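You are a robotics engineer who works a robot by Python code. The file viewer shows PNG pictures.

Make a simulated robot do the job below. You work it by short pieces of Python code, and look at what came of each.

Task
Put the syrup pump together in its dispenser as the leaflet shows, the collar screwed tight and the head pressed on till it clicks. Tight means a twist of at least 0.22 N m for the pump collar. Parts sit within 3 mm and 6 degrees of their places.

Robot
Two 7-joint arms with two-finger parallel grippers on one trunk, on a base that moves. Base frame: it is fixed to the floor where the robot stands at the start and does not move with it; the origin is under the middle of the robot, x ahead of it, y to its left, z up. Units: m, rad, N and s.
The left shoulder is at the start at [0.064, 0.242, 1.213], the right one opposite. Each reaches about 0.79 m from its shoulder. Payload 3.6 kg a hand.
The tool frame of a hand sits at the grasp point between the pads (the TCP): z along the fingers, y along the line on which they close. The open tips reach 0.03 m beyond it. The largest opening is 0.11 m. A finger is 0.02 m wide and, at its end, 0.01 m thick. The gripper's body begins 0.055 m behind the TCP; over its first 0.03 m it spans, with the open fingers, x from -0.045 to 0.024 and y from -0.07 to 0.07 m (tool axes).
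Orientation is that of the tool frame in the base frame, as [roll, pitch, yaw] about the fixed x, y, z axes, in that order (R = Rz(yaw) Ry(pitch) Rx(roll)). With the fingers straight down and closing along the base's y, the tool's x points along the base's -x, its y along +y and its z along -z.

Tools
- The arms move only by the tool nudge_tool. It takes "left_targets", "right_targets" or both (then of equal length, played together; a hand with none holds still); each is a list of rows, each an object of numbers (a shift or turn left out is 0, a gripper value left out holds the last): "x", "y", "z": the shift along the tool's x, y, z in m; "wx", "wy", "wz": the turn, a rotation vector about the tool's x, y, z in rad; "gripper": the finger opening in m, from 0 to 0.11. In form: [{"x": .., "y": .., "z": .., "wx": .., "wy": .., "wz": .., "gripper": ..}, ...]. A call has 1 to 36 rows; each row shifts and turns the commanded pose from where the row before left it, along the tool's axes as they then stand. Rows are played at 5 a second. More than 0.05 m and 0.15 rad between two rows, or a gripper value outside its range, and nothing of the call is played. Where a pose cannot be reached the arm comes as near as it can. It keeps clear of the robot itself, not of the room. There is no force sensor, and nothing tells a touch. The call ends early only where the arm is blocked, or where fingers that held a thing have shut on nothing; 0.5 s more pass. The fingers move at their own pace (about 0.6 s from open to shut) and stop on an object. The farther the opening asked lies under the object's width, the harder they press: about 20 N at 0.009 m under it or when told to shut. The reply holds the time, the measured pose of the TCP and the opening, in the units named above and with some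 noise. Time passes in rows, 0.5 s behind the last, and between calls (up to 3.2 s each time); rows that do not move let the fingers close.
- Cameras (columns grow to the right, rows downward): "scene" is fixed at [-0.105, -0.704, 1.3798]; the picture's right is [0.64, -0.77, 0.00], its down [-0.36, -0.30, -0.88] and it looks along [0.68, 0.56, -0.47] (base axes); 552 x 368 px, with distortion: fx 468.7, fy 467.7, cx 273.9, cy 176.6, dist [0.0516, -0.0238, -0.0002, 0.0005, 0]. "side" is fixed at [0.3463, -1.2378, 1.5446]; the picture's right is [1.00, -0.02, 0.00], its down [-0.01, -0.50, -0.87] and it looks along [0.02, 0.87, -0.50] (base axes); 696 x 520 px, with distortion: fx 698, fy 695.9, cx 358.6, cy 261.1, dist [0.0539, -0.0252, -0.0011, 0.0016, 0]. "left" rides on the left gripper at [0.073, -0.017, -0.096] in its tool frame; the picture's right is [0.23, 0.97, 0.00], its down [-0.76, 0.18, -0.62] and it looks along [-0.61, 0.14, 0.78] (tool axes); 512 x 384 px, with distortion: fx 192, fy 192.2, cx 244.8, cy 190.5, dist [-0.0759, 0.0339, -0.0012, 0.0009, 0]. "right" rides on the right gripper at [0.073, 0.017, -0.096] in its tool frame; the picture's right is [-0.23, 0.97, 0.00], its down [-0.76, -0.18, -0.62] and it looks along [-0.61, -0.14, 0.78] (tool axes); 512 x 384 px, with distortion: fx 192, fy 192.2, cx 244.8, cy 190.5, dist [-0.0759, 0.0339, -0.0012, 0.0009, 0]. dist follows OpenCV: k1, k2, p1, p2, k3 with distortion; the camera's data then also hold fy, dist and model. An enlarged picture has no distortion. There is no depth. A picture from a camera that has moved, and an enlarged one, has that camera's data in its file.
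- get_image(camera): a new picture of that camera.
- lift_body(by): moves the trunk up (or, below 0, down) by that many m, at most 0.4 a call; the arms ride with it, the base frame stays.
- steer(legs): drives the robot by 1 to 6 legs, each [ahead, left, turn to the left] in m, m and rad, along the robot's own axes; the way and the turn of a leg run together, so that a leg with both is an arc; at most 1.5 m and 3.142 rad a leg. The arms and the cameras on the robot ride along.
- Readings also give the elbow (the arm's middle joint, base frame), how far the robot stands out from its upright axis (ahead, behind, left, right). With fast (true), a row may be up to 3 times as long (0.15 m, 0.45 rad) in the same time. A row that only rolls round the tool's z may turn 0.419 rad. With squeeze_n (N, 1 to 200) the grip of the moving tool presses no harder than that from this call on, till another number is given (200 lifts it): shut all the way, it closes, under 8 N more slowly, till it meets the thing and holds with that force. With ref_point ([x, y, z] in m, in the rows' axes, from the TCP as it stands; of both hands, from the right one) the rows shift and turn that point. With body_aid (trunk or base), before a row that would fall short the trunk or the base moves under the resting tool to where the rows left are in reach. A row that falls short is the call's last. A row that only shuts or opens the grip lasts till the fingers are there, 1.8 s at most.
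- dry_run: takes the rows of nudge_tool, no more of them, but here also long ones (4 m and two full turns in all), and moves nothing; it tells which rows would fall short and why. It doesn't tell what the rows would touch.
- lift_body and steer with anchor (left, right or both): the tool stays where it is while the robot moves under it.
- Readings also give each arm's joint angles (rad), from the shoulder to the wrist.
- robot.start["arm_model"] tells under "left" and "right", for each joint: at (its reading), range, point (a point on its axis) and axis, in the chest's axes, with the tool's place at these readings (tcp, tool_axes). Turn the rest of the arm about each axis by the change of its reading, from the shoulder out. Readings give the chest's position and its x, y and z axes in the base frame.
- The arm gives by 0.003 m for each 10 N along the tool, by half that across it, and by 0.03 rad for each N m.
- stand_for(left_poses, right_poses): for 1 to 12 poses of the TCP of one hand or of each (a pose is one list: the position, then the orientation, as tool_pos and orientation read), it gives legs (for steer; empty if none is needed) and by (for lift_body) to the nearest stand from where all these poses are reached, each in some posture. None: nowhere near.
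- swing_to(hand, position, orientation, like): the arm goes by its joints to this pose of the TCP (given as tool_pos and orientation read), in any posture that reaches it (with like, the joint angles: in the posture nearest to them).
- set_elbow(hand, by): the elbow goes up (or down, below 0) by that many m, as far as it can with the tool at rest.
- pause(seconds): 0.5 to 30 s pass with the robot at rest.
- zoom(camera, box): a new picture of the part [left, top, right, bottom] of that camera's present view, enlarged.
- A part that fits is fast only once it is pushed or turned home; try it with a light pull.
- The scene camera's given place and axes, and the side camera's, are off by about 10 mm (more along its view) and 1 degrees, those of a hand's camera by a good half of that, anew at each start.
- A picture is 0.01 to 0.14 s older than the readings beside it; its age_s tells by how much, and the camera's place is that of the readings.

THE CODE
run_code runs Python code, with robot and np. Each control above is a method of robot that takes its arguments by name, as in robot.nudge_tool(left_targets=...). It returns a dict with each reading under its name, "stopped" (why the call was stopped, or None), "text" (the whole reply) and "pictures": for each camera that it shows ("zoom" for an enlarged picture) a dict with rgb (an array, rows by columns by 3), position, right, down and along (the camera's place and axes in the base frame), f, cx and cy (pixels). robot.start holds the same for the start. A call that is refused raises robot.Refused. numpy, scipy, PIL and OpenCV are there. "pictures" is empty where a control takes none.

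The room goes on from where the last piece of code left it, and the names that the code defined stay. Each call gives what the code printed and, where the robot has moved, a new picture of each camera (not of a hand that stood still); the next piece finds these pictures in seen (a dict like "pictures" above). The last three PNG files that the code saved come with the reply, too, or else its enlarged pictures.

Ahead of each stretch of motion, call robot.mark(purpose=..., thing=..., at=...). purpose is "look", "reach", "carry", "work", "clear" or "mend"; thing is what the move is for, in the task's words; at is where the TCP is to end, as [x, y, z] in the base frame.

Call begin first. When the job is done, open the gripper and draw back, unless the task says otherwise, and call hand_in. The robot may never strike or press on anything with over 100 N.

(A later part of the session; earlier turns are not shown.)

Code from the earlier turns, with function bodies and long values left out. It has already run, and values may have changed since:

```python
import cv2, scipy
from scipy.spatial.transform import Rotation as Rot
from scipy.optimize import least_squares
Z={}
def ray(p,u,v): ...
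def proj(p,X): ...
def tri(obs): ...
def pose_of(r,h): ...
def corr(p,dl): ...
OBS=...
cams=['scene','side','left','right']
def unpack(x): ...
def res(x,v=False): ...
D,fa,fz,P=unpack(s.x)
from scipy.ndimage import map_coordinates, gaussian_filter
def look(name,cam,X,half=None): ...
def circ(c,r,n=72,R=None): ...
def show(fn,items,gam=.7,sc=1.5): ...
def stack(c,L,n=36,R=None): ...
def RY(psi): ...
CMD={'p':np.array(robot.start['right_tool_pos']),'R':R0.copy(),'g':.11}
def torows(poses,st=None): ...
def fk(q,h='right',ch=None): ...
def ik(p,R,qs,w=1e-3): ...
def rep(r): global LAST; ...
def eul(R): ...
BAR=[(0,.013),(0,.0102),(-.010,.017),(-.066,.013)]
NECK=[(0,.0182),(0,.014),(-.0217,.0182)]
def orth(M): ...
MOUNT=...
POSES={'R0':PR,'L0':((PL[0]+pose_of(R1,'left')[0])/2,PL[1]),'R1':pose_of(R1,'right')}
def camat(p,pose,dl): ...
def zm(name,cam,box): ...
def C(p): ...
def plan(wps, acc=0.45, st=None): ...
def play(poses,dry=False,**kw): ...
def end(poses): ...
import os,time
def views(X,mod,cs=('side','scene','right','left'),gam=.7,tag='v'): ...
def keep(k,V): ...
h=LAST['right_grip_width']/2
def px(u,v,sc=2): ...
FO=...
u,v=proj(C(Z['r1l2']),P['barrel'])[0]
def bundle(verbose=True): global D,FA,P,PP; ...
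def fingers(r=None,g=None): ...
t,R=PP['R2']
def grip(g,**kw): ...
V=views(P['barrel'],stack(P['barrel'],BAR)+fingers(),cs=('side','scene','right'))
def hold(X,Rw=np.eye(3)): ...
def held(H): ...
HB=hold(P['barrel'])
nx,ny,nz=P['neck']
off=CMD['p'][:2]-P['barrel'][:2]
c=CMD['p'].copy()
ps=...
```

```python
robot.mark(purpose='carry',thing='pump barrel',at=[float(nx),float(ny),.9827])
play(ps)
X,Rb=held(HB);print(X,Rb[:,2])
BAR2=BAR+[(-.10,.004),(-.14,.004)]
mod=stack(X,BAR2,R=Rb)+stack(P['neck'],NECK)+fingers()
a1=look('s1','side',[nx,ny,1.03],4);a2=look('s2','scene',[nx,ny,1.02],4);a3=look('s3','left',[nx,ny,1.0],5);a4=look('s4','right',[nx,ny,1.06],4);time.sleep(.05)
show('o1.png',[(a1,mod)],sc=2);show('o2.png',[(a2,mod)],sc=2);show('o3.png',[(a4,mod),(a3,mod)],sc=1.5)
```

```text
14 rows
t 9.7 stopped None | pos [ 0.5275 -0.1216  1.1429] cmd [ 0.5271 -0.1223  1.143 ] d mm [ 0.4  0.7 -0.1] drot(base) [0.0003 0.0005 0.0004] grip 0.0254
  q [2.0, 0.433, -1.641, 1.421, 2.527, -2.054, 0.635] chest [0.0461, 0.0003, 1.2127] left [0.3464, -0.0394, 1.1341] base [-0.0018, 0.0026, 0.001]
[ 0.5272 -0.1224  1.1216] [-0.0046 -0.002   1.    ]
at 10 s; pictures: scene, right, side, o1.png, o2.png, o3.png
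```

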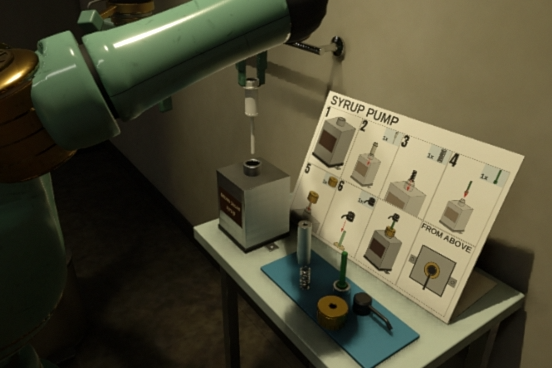

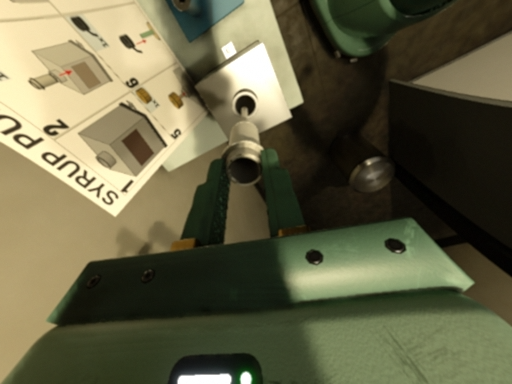

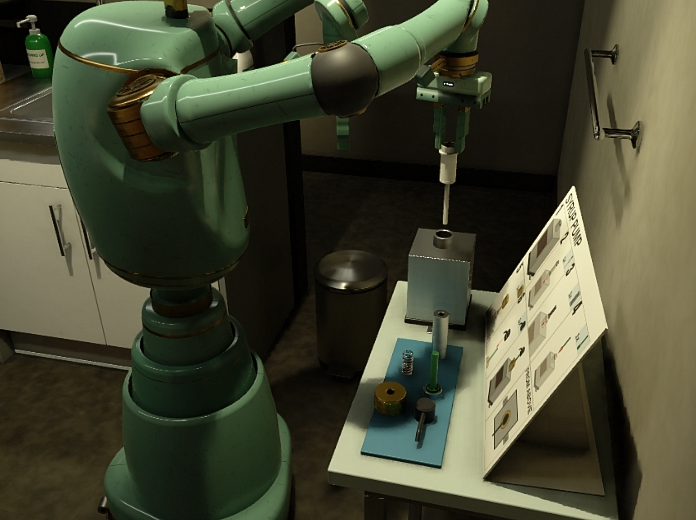

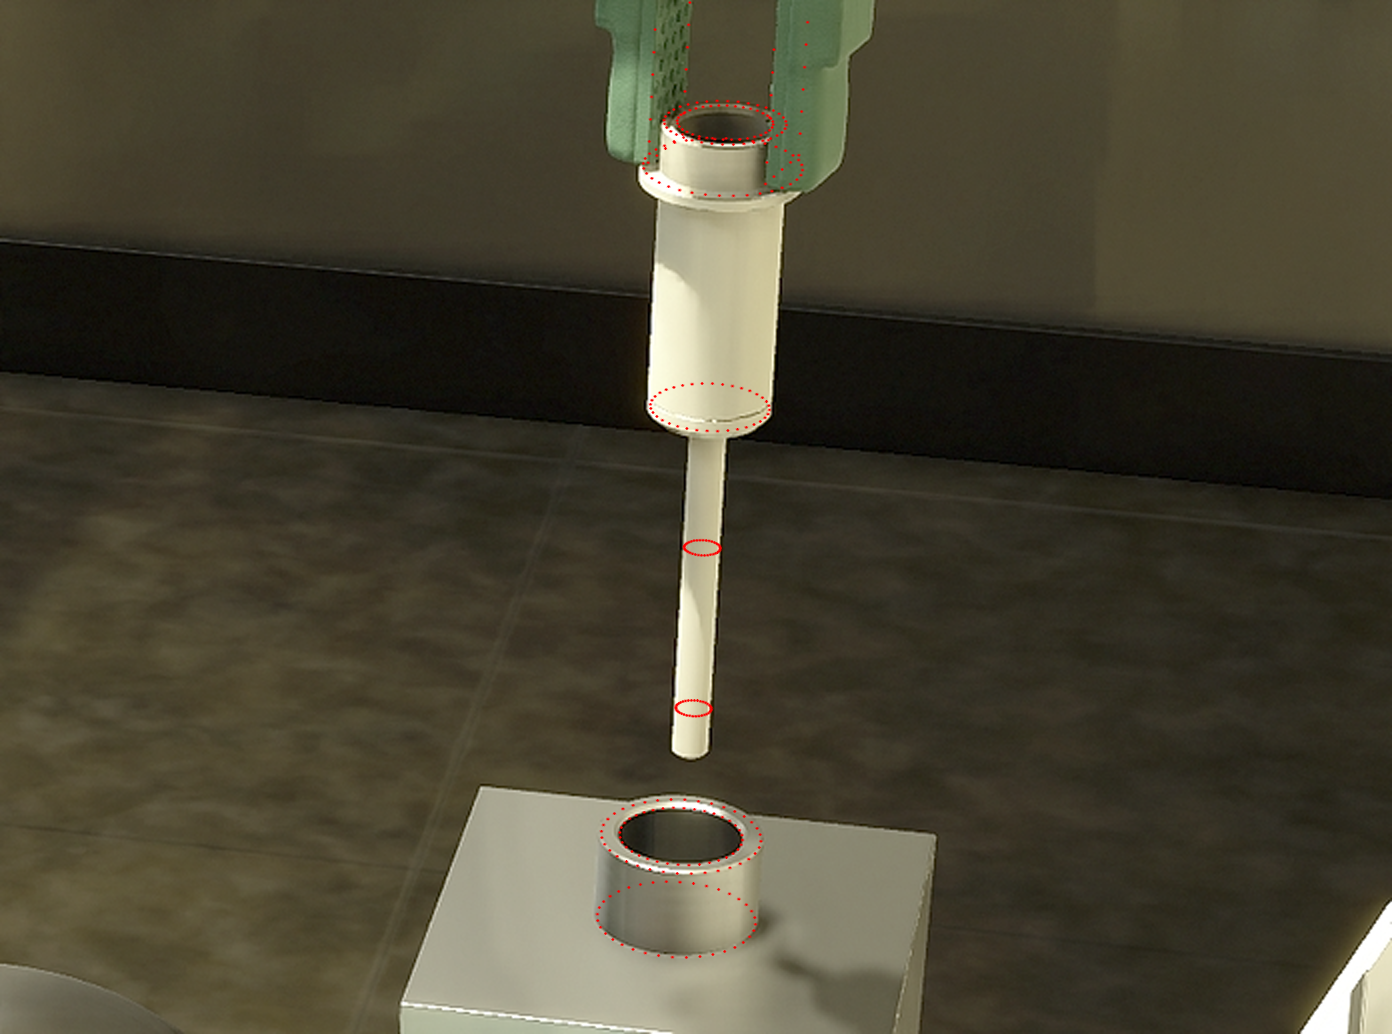

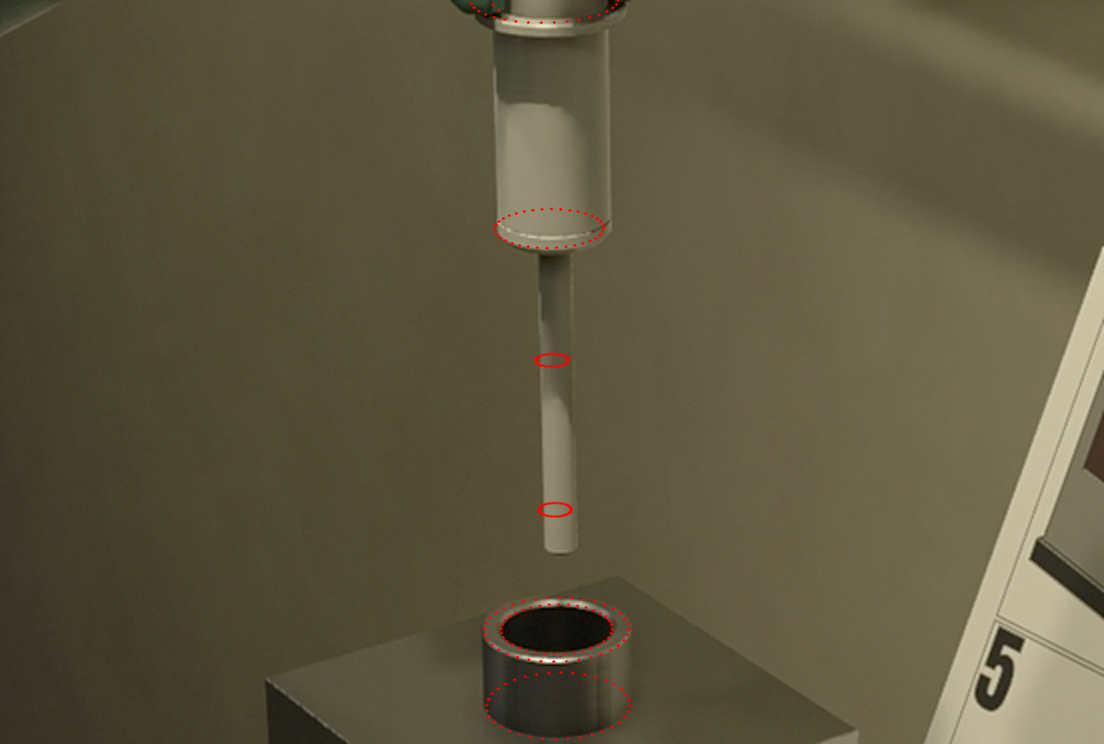

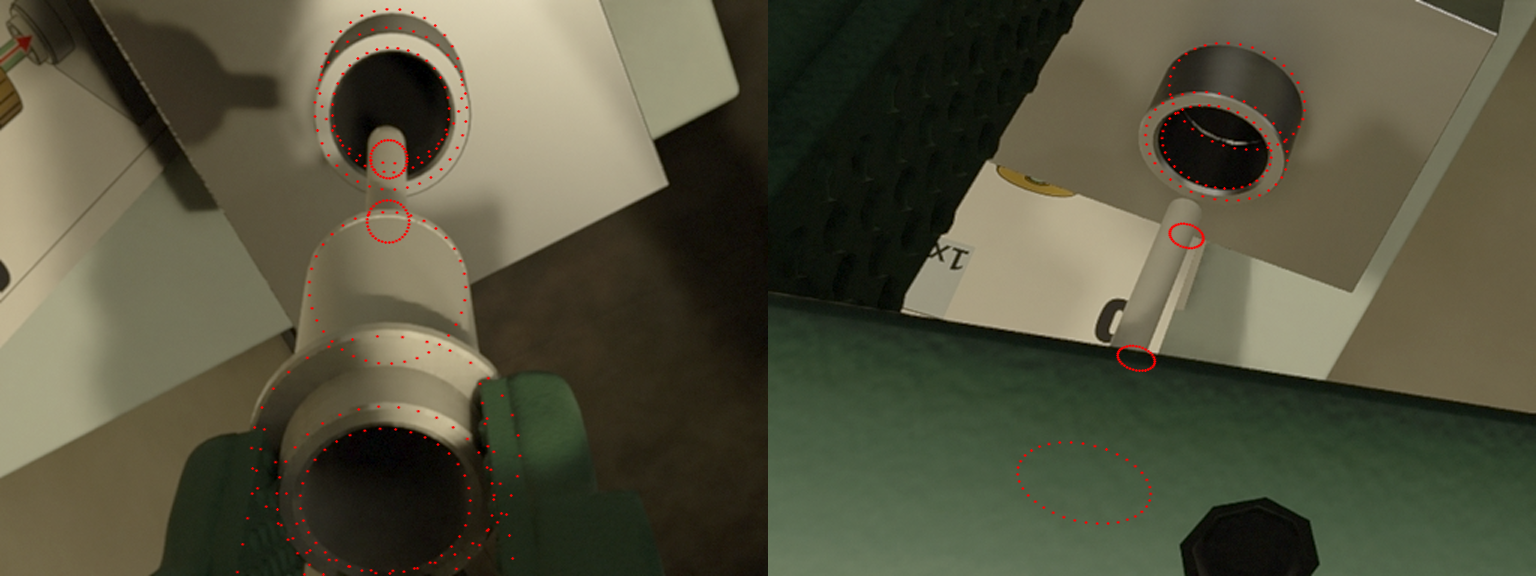

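```python
L0meas=POSES['L0']
def zm(name,cam,box):
    p=robot.zoom(camera=cam,box=[int(round(b)) for b in box])['pictures']['zoom']; p['cam']=cam
    if cam=='right':p['pose']=pose_of(LAST,'right')
    if cam=='left':
        t,R=pose_of(LAST,'left');p['pose']=(PP['L0'][0]+t-L0meas[0],R@L0meas[1].T@PP['L0'][1])
    Z[name]=p; return p
def C(p):
    pose=None
    if p['cam'] in MOUNT:pose=PP[p['pk']] if 'pk' in p else p.get('pose') or pose_of(LAST,p['cam'])
    return camat(p,pose,D[p['cam']])
def sil(p,X,ax,z0,z1,r,win=.0028,n=40,prof=False):
    # lateral place of a cylinder's two silhouette edges, against the model axis
    q=C(p);X=np.array(X);ax=np.array(ax,float);mid=X+ax*(z0+z1)/2
    d=mid-q['position'];lat=np.cross(d,ax);lat/=np.linalg.norm(lat)
    s=np.arange(-r-win-.001,r+win+.001,.00004);acc=0
    im=np.sqrt(p['rgb'].astype(float))
    for z in np.linspace(z0,z1,n):
        uv=proj(q,X+ax*z+s[:,None]*lat)
        acc=acc+np.stack([map_coordinates(im[...,k],[uv[:,1],uv[:,0]],order=1,mode='nearest') for k in range(3)],1)
    acc/=n;g=np.linalg.norm(scipy.ndimage.gaussian_filter1d(acc,5,axis=0,order=1),axis=1)
    e=[];st=[]
    for sg in(-1,1):
        m=np.where(abs(s-sg*r)<win)[0];i=m[np.argmax(g[m])];e.append(s[i]);st.append(g[i]*25)
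    if prof:return s,acc,g
    return lat,(e[0]+e[1])/2,(e[1]-e[0])/2,e,st
def offs(V,X,ax,z0,z1,r,cs=None,win=.0028,name=''):
    A=[];b=[];out={}
    for c in cs or V:
        lat,o,rr,e,st=sil(V[c],X,ax,z0,z1,r,win);A.append(lat[:2]);b.append(o);out[c]=(lat[:2],o)
        print(f'  {name} {c}: lat {lat[:2].round(2)} off {o*1e3:.2f} r {rr*1e3:.2f} edges {np.round(np.array(e)*1e3,2)} str {np.round(st,1)}')
    if len(A)>1:
        d=np.linalg.lstsq(np.array(A),np.array(b),rcond=None)[0];print('  ',name,'-> d mm',(d*1e3).round(2),'abs',np.array(X)+np.array(ax)*(z0+z1)/2+[*d,0])
    return out
UP=np.array([0,0,1.])
V={c:look('v'+c,c,[nx,ny,1.02]) for c in('side','scene')};V2={c:look('w'+c,c,[nx,ny,.97]) for c in('side','scene','left')}
V3={c:look('u'+c,c,[nx,ny,1.08]) for c in('side','scene')}
offs(V3,X,Rb[:,2],-.035,-.02,.013,name='top');offs(V3,X,Rb[:,2],-.06,-.045,.013,name='low');offs(V2,X,Rb[:,2],-.146,-.135,.004,name='tube');offs(V2,P['neck'],UP,-.02,-.003,.0182,name='neck',win=.0015);
time.sleep(.05);show('o1.png',[(V2['left'],[])],sc=1)
```

```text
top side: lat [ 0.99 -0.15] off -0.06 r 13.54 edges [-13.6   13.48] str [23.6 28.6]
  top scene: lat [ 0.68 -0.73] off 1.40 r 13.44 edges [-12.04  14.84] str [2.3 3.8]
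   top -> d mm [-0.41 -2.29] abs [ 0.5269 -0.1246  1.0941]
  low side: lat [ 0.99 -0.15] off -0.10 r 13.58 edges [-13.68  13.48] str [36.2 35.6]
  low scene: lat [ 0.68 -0.73] off 1.32 r 13.52 edges [-12.2   14.84] str [5.6 4.3]
   low -> d mm [-0.44 -2.21] abs [ 0.527  -0.1245  1.0691]
  tube side: lat [ 0.99 -0.15] off -0.20 r 4.08 edges [-4.28  3.88] str [33.  25.2]
  tube scene: lat [ 0.68 -0.73] off 1.40 r 4.12 edges [-2.72  5.52] str [7.5 3.2]
  tube left: lat [-0.25 -0.97] off 1.96 r 4.00 edges [-2.04  5.96] str [3.7 2.1]
   tube -> d mm [-0.38 -2.03] abs [ 0.5275 -0.1242  0.9811]
  neck side: lat [ 0.99 -0.15] off -0.22 r 17.12 edges [-17.34  16.9 ] str [2.8 2.4]
  neck scene: lat [ 0.68 -0.73] off -0.62 r 18.16 edges [-18.78  17.54] str [6.5 1.4]
  neck left: lat [-0.25 -0.97] off 0.18 r 18.92 edges [-18.74  19.1 ] str [4.9 4.9]
   neck -> d mm [-0.43  0.09] abs [ 0.5261 -0.123   0.9379]
at 10 s; pictures: o1.png
```

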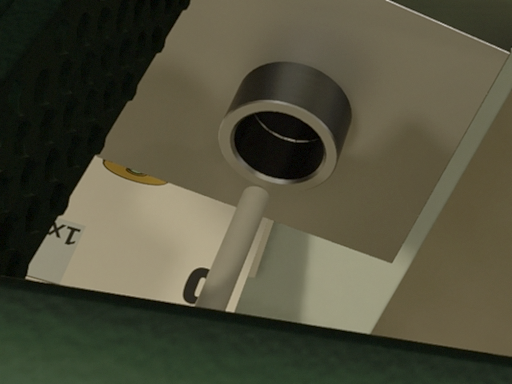

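```python
offs(V2,P['neck'],UP,-.0015,-.0005,.0142,name='bore',win=.0009)
c=CMD['p']+[-.0007,.0011,0]
play(plan([dict(p=[c[0],c[1],1.043],v=.12)],acc=.3))
X,Rb=held(HB);print(X,Rb[:,2])
BAR=[(0,.0134),(0,.0102),(-.010,.0174),(-.0665,.0134)]
mod=stack(X,BAR,R=Rb)+stack(P['neck'],NECK)+fingers()
V=views([nx,ny,.975],mod)
V3={c:V[c] for c in('side','scene','left')}
offs(V3,X,Rb[:,2],-.061,-.05,.0135,name='low');offs(V3,X,Rb[:,2],-.035,-.022,.0135,name='top',cs=['side','scene']);offs(V3,P['neck'],UP,-.02,-.003,.0186,name='neck',win=.001);
```

```text
bore side: lat [ 0.99 -0.15] off -0.04 r 14.06 edges [-14.1   14.02] str [20.2 16. ]
  bore scene: lat [ 0.68 -0.73] off 0.44 r 14.38 edges [-13.94  14.82] str [12.3  6.1]
  bore left: lat [-0.25 -0.97] off 0.16 r 14.06 edges [-13.9   14.22] str [12.8  9.1]
   bore -> d mm [ 0.07 -0.3 ] abs [ 0.5266 -0.1234  0.9484]
7 rows
t 11.6 stopped None | pos [ 0.5254 -0.1217  1.0446] cmd [ 0.5264 -0.1212  1.043 ] d mm [-1.  -0.5  1.6] drot(base) [ 0.002  -0.0005  0.0004] grip 0.0254
  q [1.796, 0.468, -1.646, 1.518, 2.26, -1.874, 0.597] chest [0.046, 0.0001, 1.2127] left [0.3463, -0.0395, 1.1341] base [-0.0018, 0.0026, 0.001]
[ 0.5252 -0.1225  1.0233] [-0.0056 -0.0037  1.    ]
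  low side: lat [ 0.99 -0.15] off -1.12 r 13.54 edges [-14.66  12.42] str [31.9 27.9]
  low scene: lat [ 0.68 -0.73] off -0.08 r 13.54 edges [-13.62  13.46] str [4.8 4. ]
  low left: lat [-0.25 -0.97] off 1.40 r 13.58 edges [-12.18  14.98] str [0.9 4.5]
   low -> d mm [-1.3  -1.11] abs [ 0.5242 -0.1234  0.9678]
  top side: lat [ 0.99 -0.15] off -1.06 r 13.52 edges [-14.58  12.46] str [22.  28.5]
  top scene: lat [ 0.68 -0.73] off 0.10 r 13.32 edges [-13.22  13.42] str [3.8 3.9]
   top -> d mm [-1.27 -1.32] abs [ 0.524  -0.1237  0.9948]
  neck side: lat [ 0.99 -0.15] off -0.76 r 18.40 edges [-19.16  17.64] str [3.2 1.1]
  neck scene: lat [ 0.68 -0.73] off -0.58 r 18.22 edges [-18.8   17.64] str [5.2 1.2]
  neck left: lat [-0.25 -0.97] off 0.32 r 18.92 edges [-18.6   19.24] str [5.  3.1]
   neck -> d mm [-0.84 -0.07] abs [ 0.5257 -0.1232  0.9379]
at 12 s; pictures: scene, right, side, o1.png, o2.png, o3.png
```

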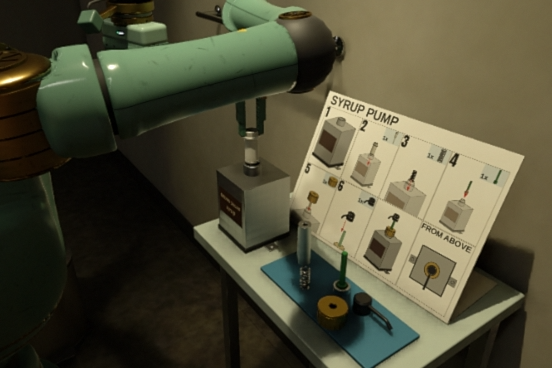

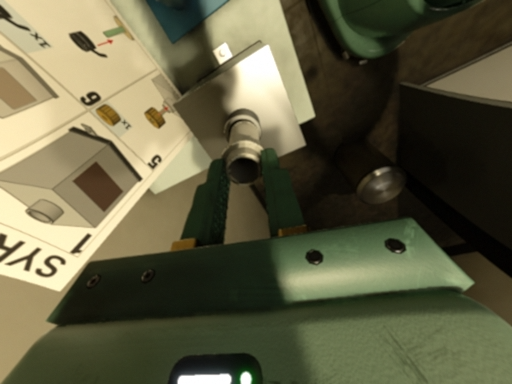

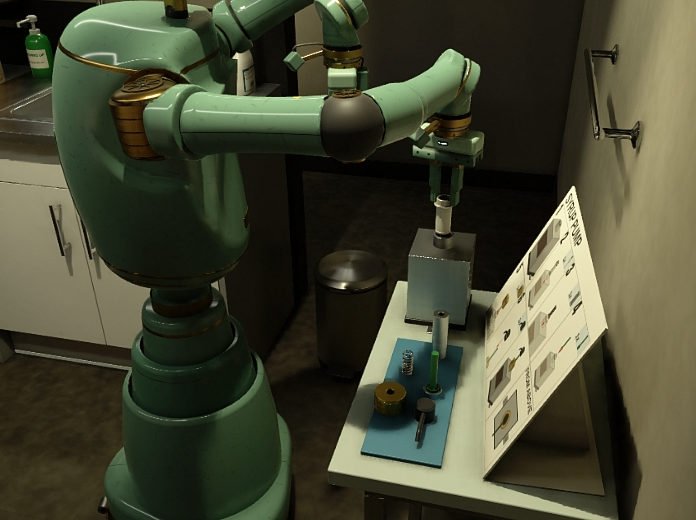

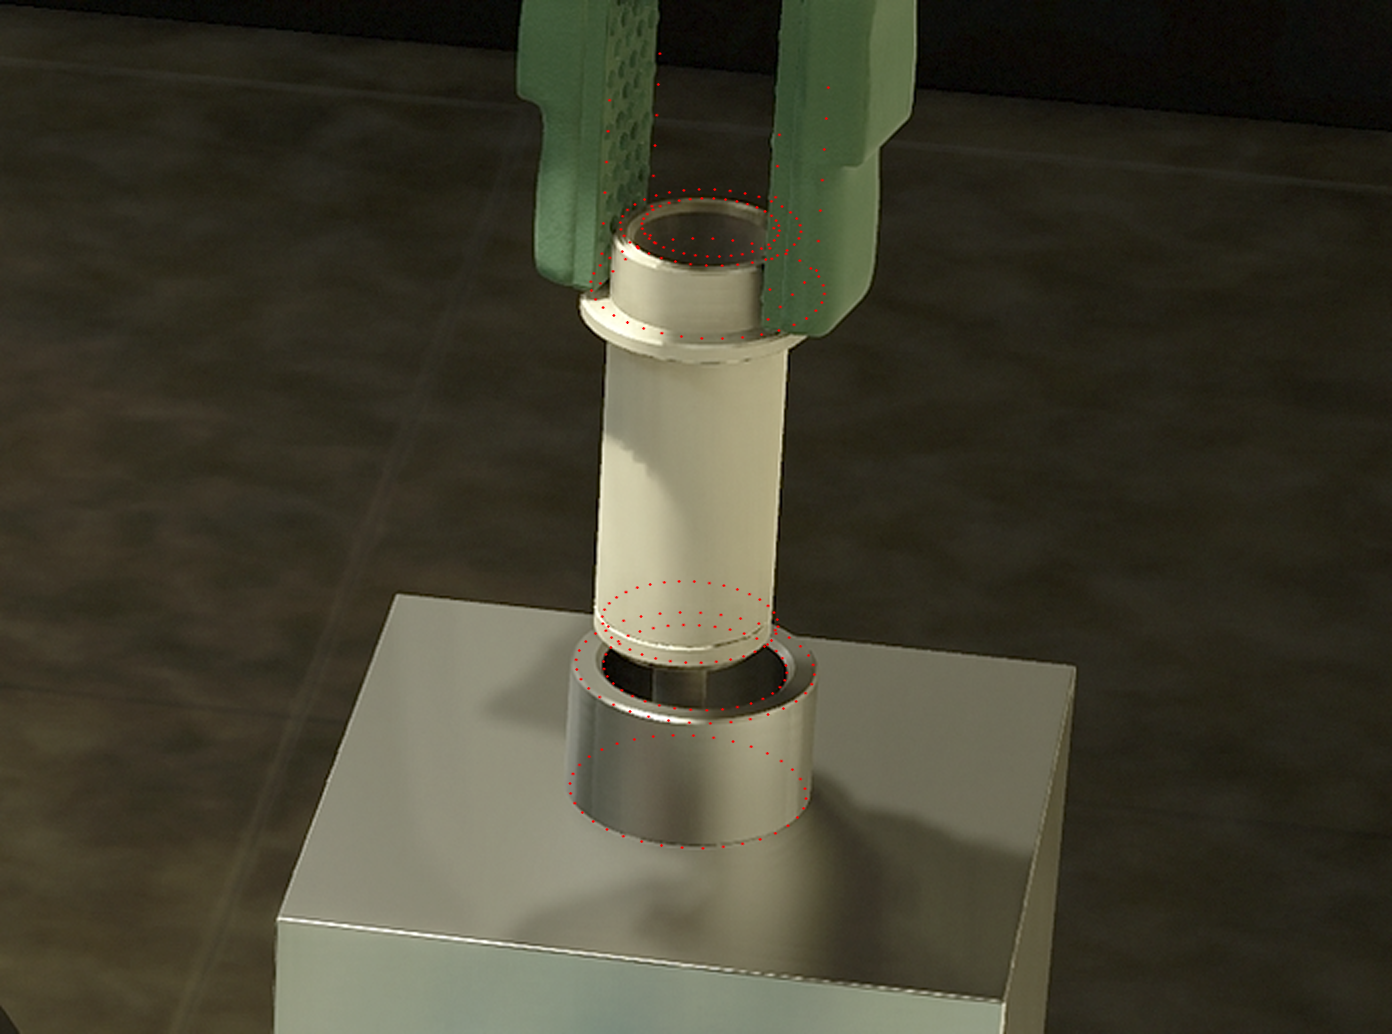

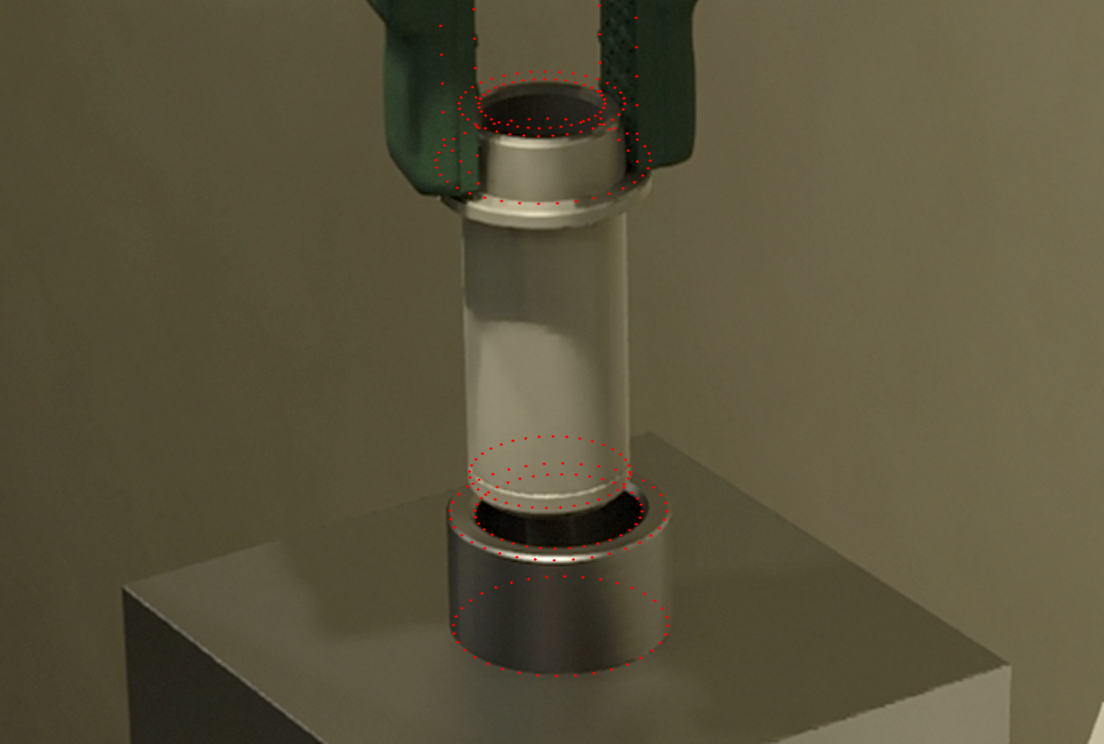

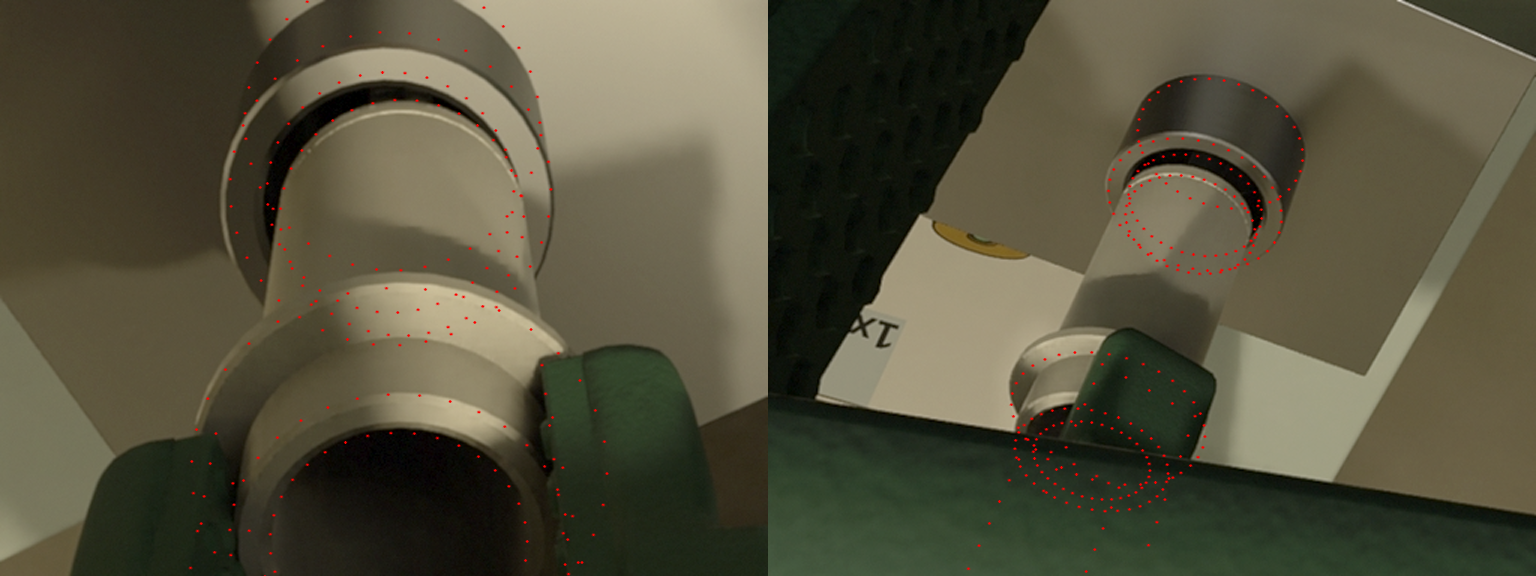

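```python
V3={c:look('v'+c,c,[nx,ny,.975]) for c in('side','scene','left')}
print([V3[c]['age_s'] for c in V3])
offs(V3,X,Rb[:,2],-.061,-.05,.0135,name='low');
rep(robot.pause(seconds=.5))
X,Rb=held(HB);print(X,Rb[:,2])
V3={c:look('v'+c,c,[nx,ny,.975]) for c in('side','scene','left')}
offs(V3,X,Rb[:,2],-.061,-.05,.0135,name='low');offs(V3,X,Rb[:,2],-.035,-.022,.0135,name='top',cs=['side','scene'])
time.sleep(.05);show('o1.png',[(V3['side'],[])],sc=1)
```

```text
[0.071, 0.056, 0.026]
  low side: lat [ 0.99 -0.15] off -1.12 r 13.54 edges [-14.66  12.42] str [31.9 27.9]
  low scene: lat [ 0.68 -0.73] off -0.08 r 13.54 edges [-13.62  13.46] str [4.8 4.1]
  low left: lat [-0.25 -0.97] off 1.38 r 13.60 edges [-12.22  14.98] str [0.9 4.5]
   low -> d mm [-1.3  -1.09] abs [ 0.5242 -0.1234  0.9678]
t 12.1 stopped None | pos [ 0.5249 -0.122   1.0435] cmd [ 0.5264 -0.1212  1.043 ] d mm [-1.5 -0.8  0.5] drot(base) [ 0.002  -0.0005  0.0004] grip 0.0254
  q [1.796, 0.466, -1.644, 1.515, 2.262, -1.876, 0.595] chest [0.046, 0.0001, 1.2127] left [0.3463, -0.0395, 1.134] base [-0.0018, 0.0026, 0.001]
[ 0.5247 -0.1228  1.0222] [-0.0056 -0.0037  1.    ]
  low side: lat [ 0.99 -0.15] off 0.04 r 13.54 edges [-13.5   13.58] str [32.5 27.6]
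  low scene: lat [ 0.68 -0.73] off 0.60 r 13.50 edges [-12.9  14.1] str [5.1 3.8]
  low left: lat [-0.25 -0.97] off 0.86 r 13.52 edges [-12.66  14.38] str [1.2 4.1]
   low -> d mm [-0.08 -0.88] abs [ 0.5249 -0.1234  0.9667]
  top side: lat [ 0.99 -0.15] off 0.12 r 13.54 edges [-13.42  13.66] str [21.7 28.8]
  top scene: lat [ 0.68 -0.73] off 0.78 r 13.32 edges [-12.54  14.1 ] str [1.9 3.3]
   top -> d mm [-0.05 -1.11] abs [ 0.5248 -0.1238  0.9937]
at 12 s; pictures: scene, side, o1.png
```

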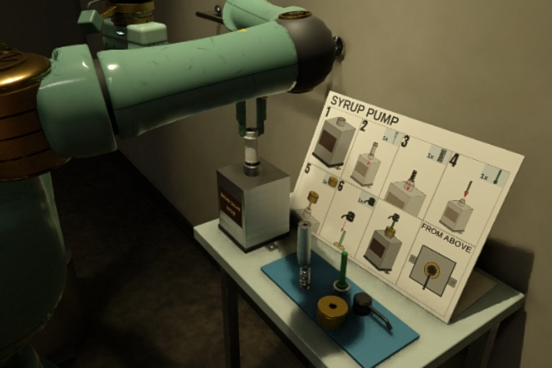

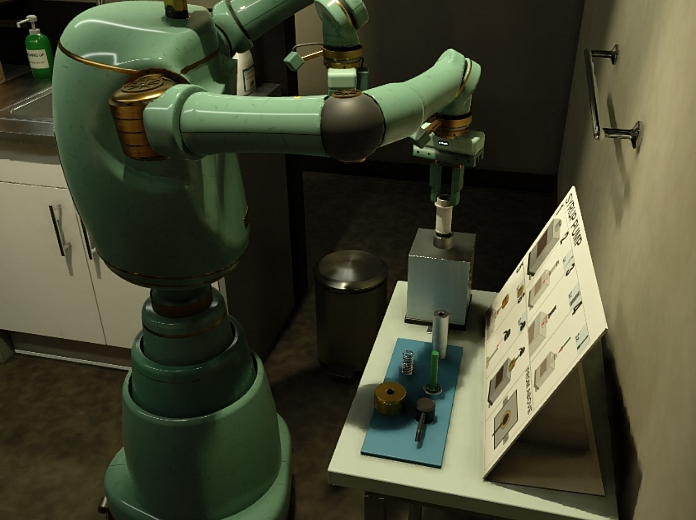

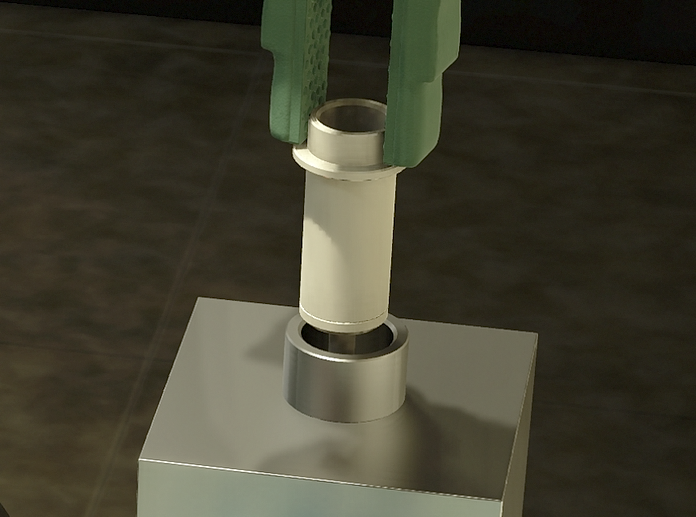

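```python
c=CMD['p']+[.0017,.0001,0]
play(plan([dict(p=[c[0],c[1],1.041],v=.015,b=.001),dict(p=[c[0],c[1],1.029],v=.02)],acc=.2))
X,Rb=held(HB);print(X,Rb[:,2])
mod=stack(X,BAR,R=Rb)+stack(P['neck'],NECK)+fingers()
V=views([nx,ny,.975],mod)
offs(V,X,Rb[:,2],-.045,-.033,.0135,name='mid',cs=['side','scene','left']);
```

```text
5 rows
t 13.4 stopped None | pos [ 0.5279 -0.1222  1.0292] cmd [ 0.5281 -0.1211  1.029 ] d mm [-0.2 -1.1  0.2] drot(base) [ 0.002  -0.0005  0.0004] grip 0.0254
  q [1.766, 0.463, -1.646, 1.504, 2.225, -1.855, 0.579] chest [0.0461, 0.0001, 1.2127] left [0.3464, -0.0395, 1.134] base [-0.0018, 0.0026, 0.001]
[ 0.5277 -0.123   1.0079] [-0.0056 -0.0037  1.    ]
  mid side: lat [ 0.99 -0.15] off -0.56 r 13.54 edges [-14.1   12.98] str [32.2 27.5]
  mid scene: lat [ 0.68 -0.73] off 0.06 r 13.52 edges [-13.46  13.58] str [4.5 4.3]
  mid left: lat [-0.25 -0.97] off 0.94 r 13.52 edges [-12.58  14.46] str [3.3 1.9]
   mid -> d mm [-0.71 -0.77] abs [ 0.5272 -0.1236  0.9689]
at 13 s; pictures: scene, right, side, o1.png, o2.png, o3.png
```

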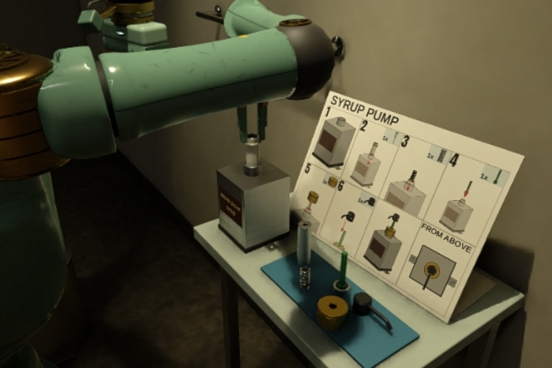

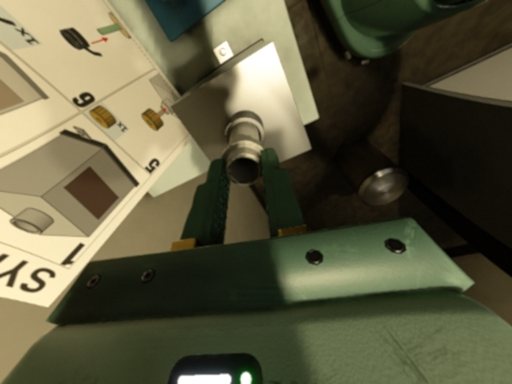

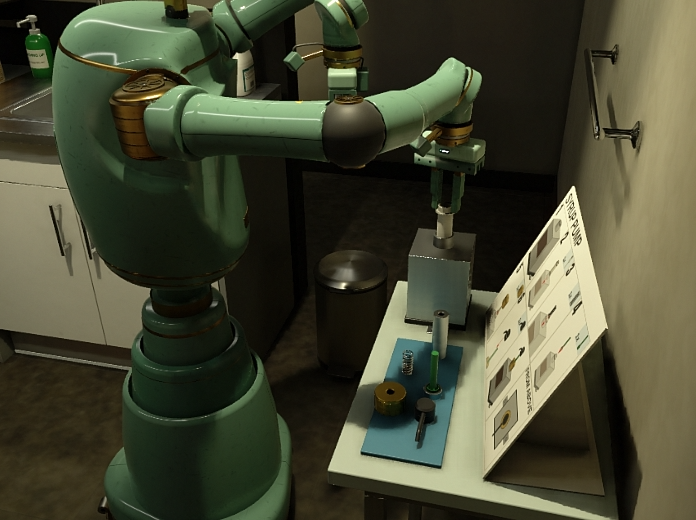

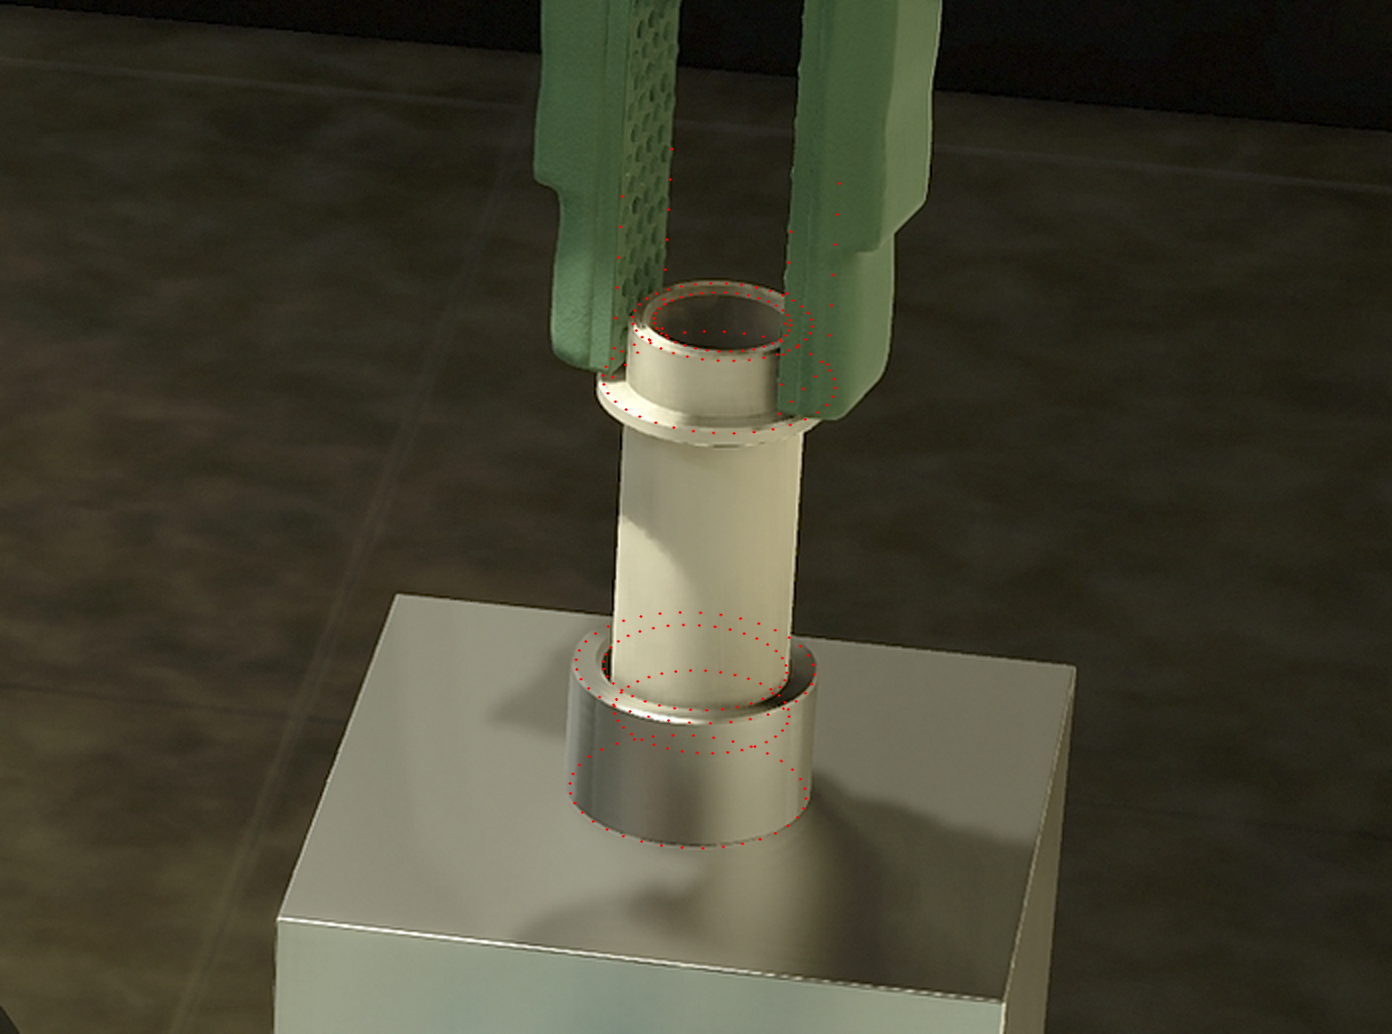

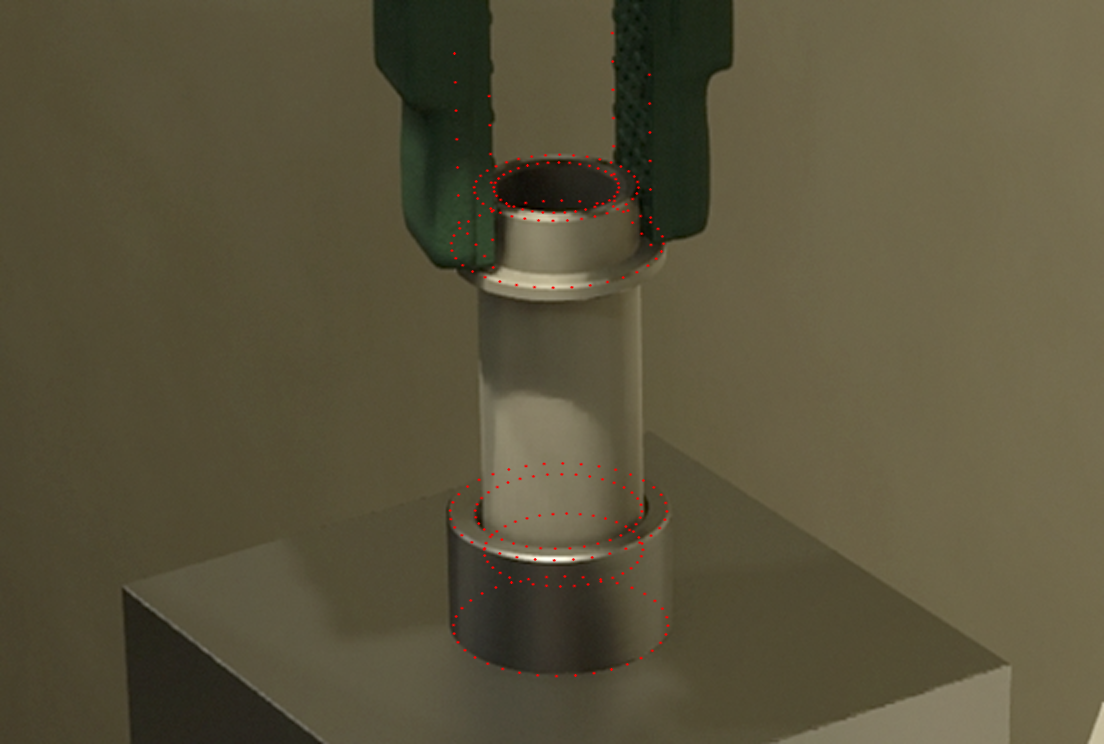

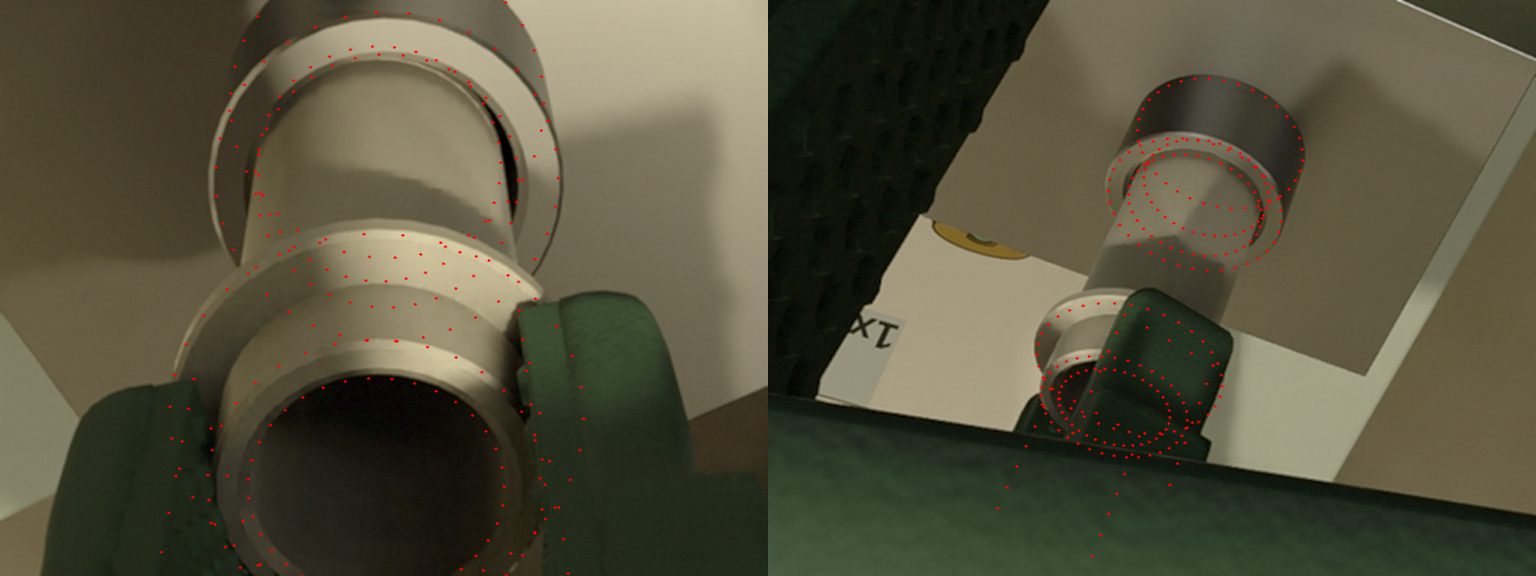

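```python
c=CMD['p']+[-.0005,.0002,0]
play(plan([dict(p=[c[0],c[1],.992],v=.05),dict(p=[c[0],c[1],.9818],v=.02)],acc=.2))
X,Rb=held(HB);print(X,Rb[:,2])
mod=stack(X,BAR[:3],R=Rb)+stack(P['neck'],NECK[::2])+fingers()
V=views([nx,ny,.96],mod)
```

```text
8 rows
t 15.1 stopped None | pos [ 0.5287 -0.1218  0.9832] cmd [ 0.5276 -0.1209  0.9818] d mm [ 1.1 -0.9  1.4] drot(base) [ 0.002  -0.0005  0.0004] grip 0.0254
  q [1.672, 0.461, -1.653, 1.497, 2.108, -1.78, 0.545] chest [0.0457, 0.0001, 1.2128] left [0.3461, -0.0395, 1.1342] base [-0.0018, 0.0026, 0.001]
[ 0.5285 -0.1226  0.9619] [-0.0056 -0.0037  1.    ]
at 15 s; pictures: scene, right, side, o1.png, o2.png, o3.png
```

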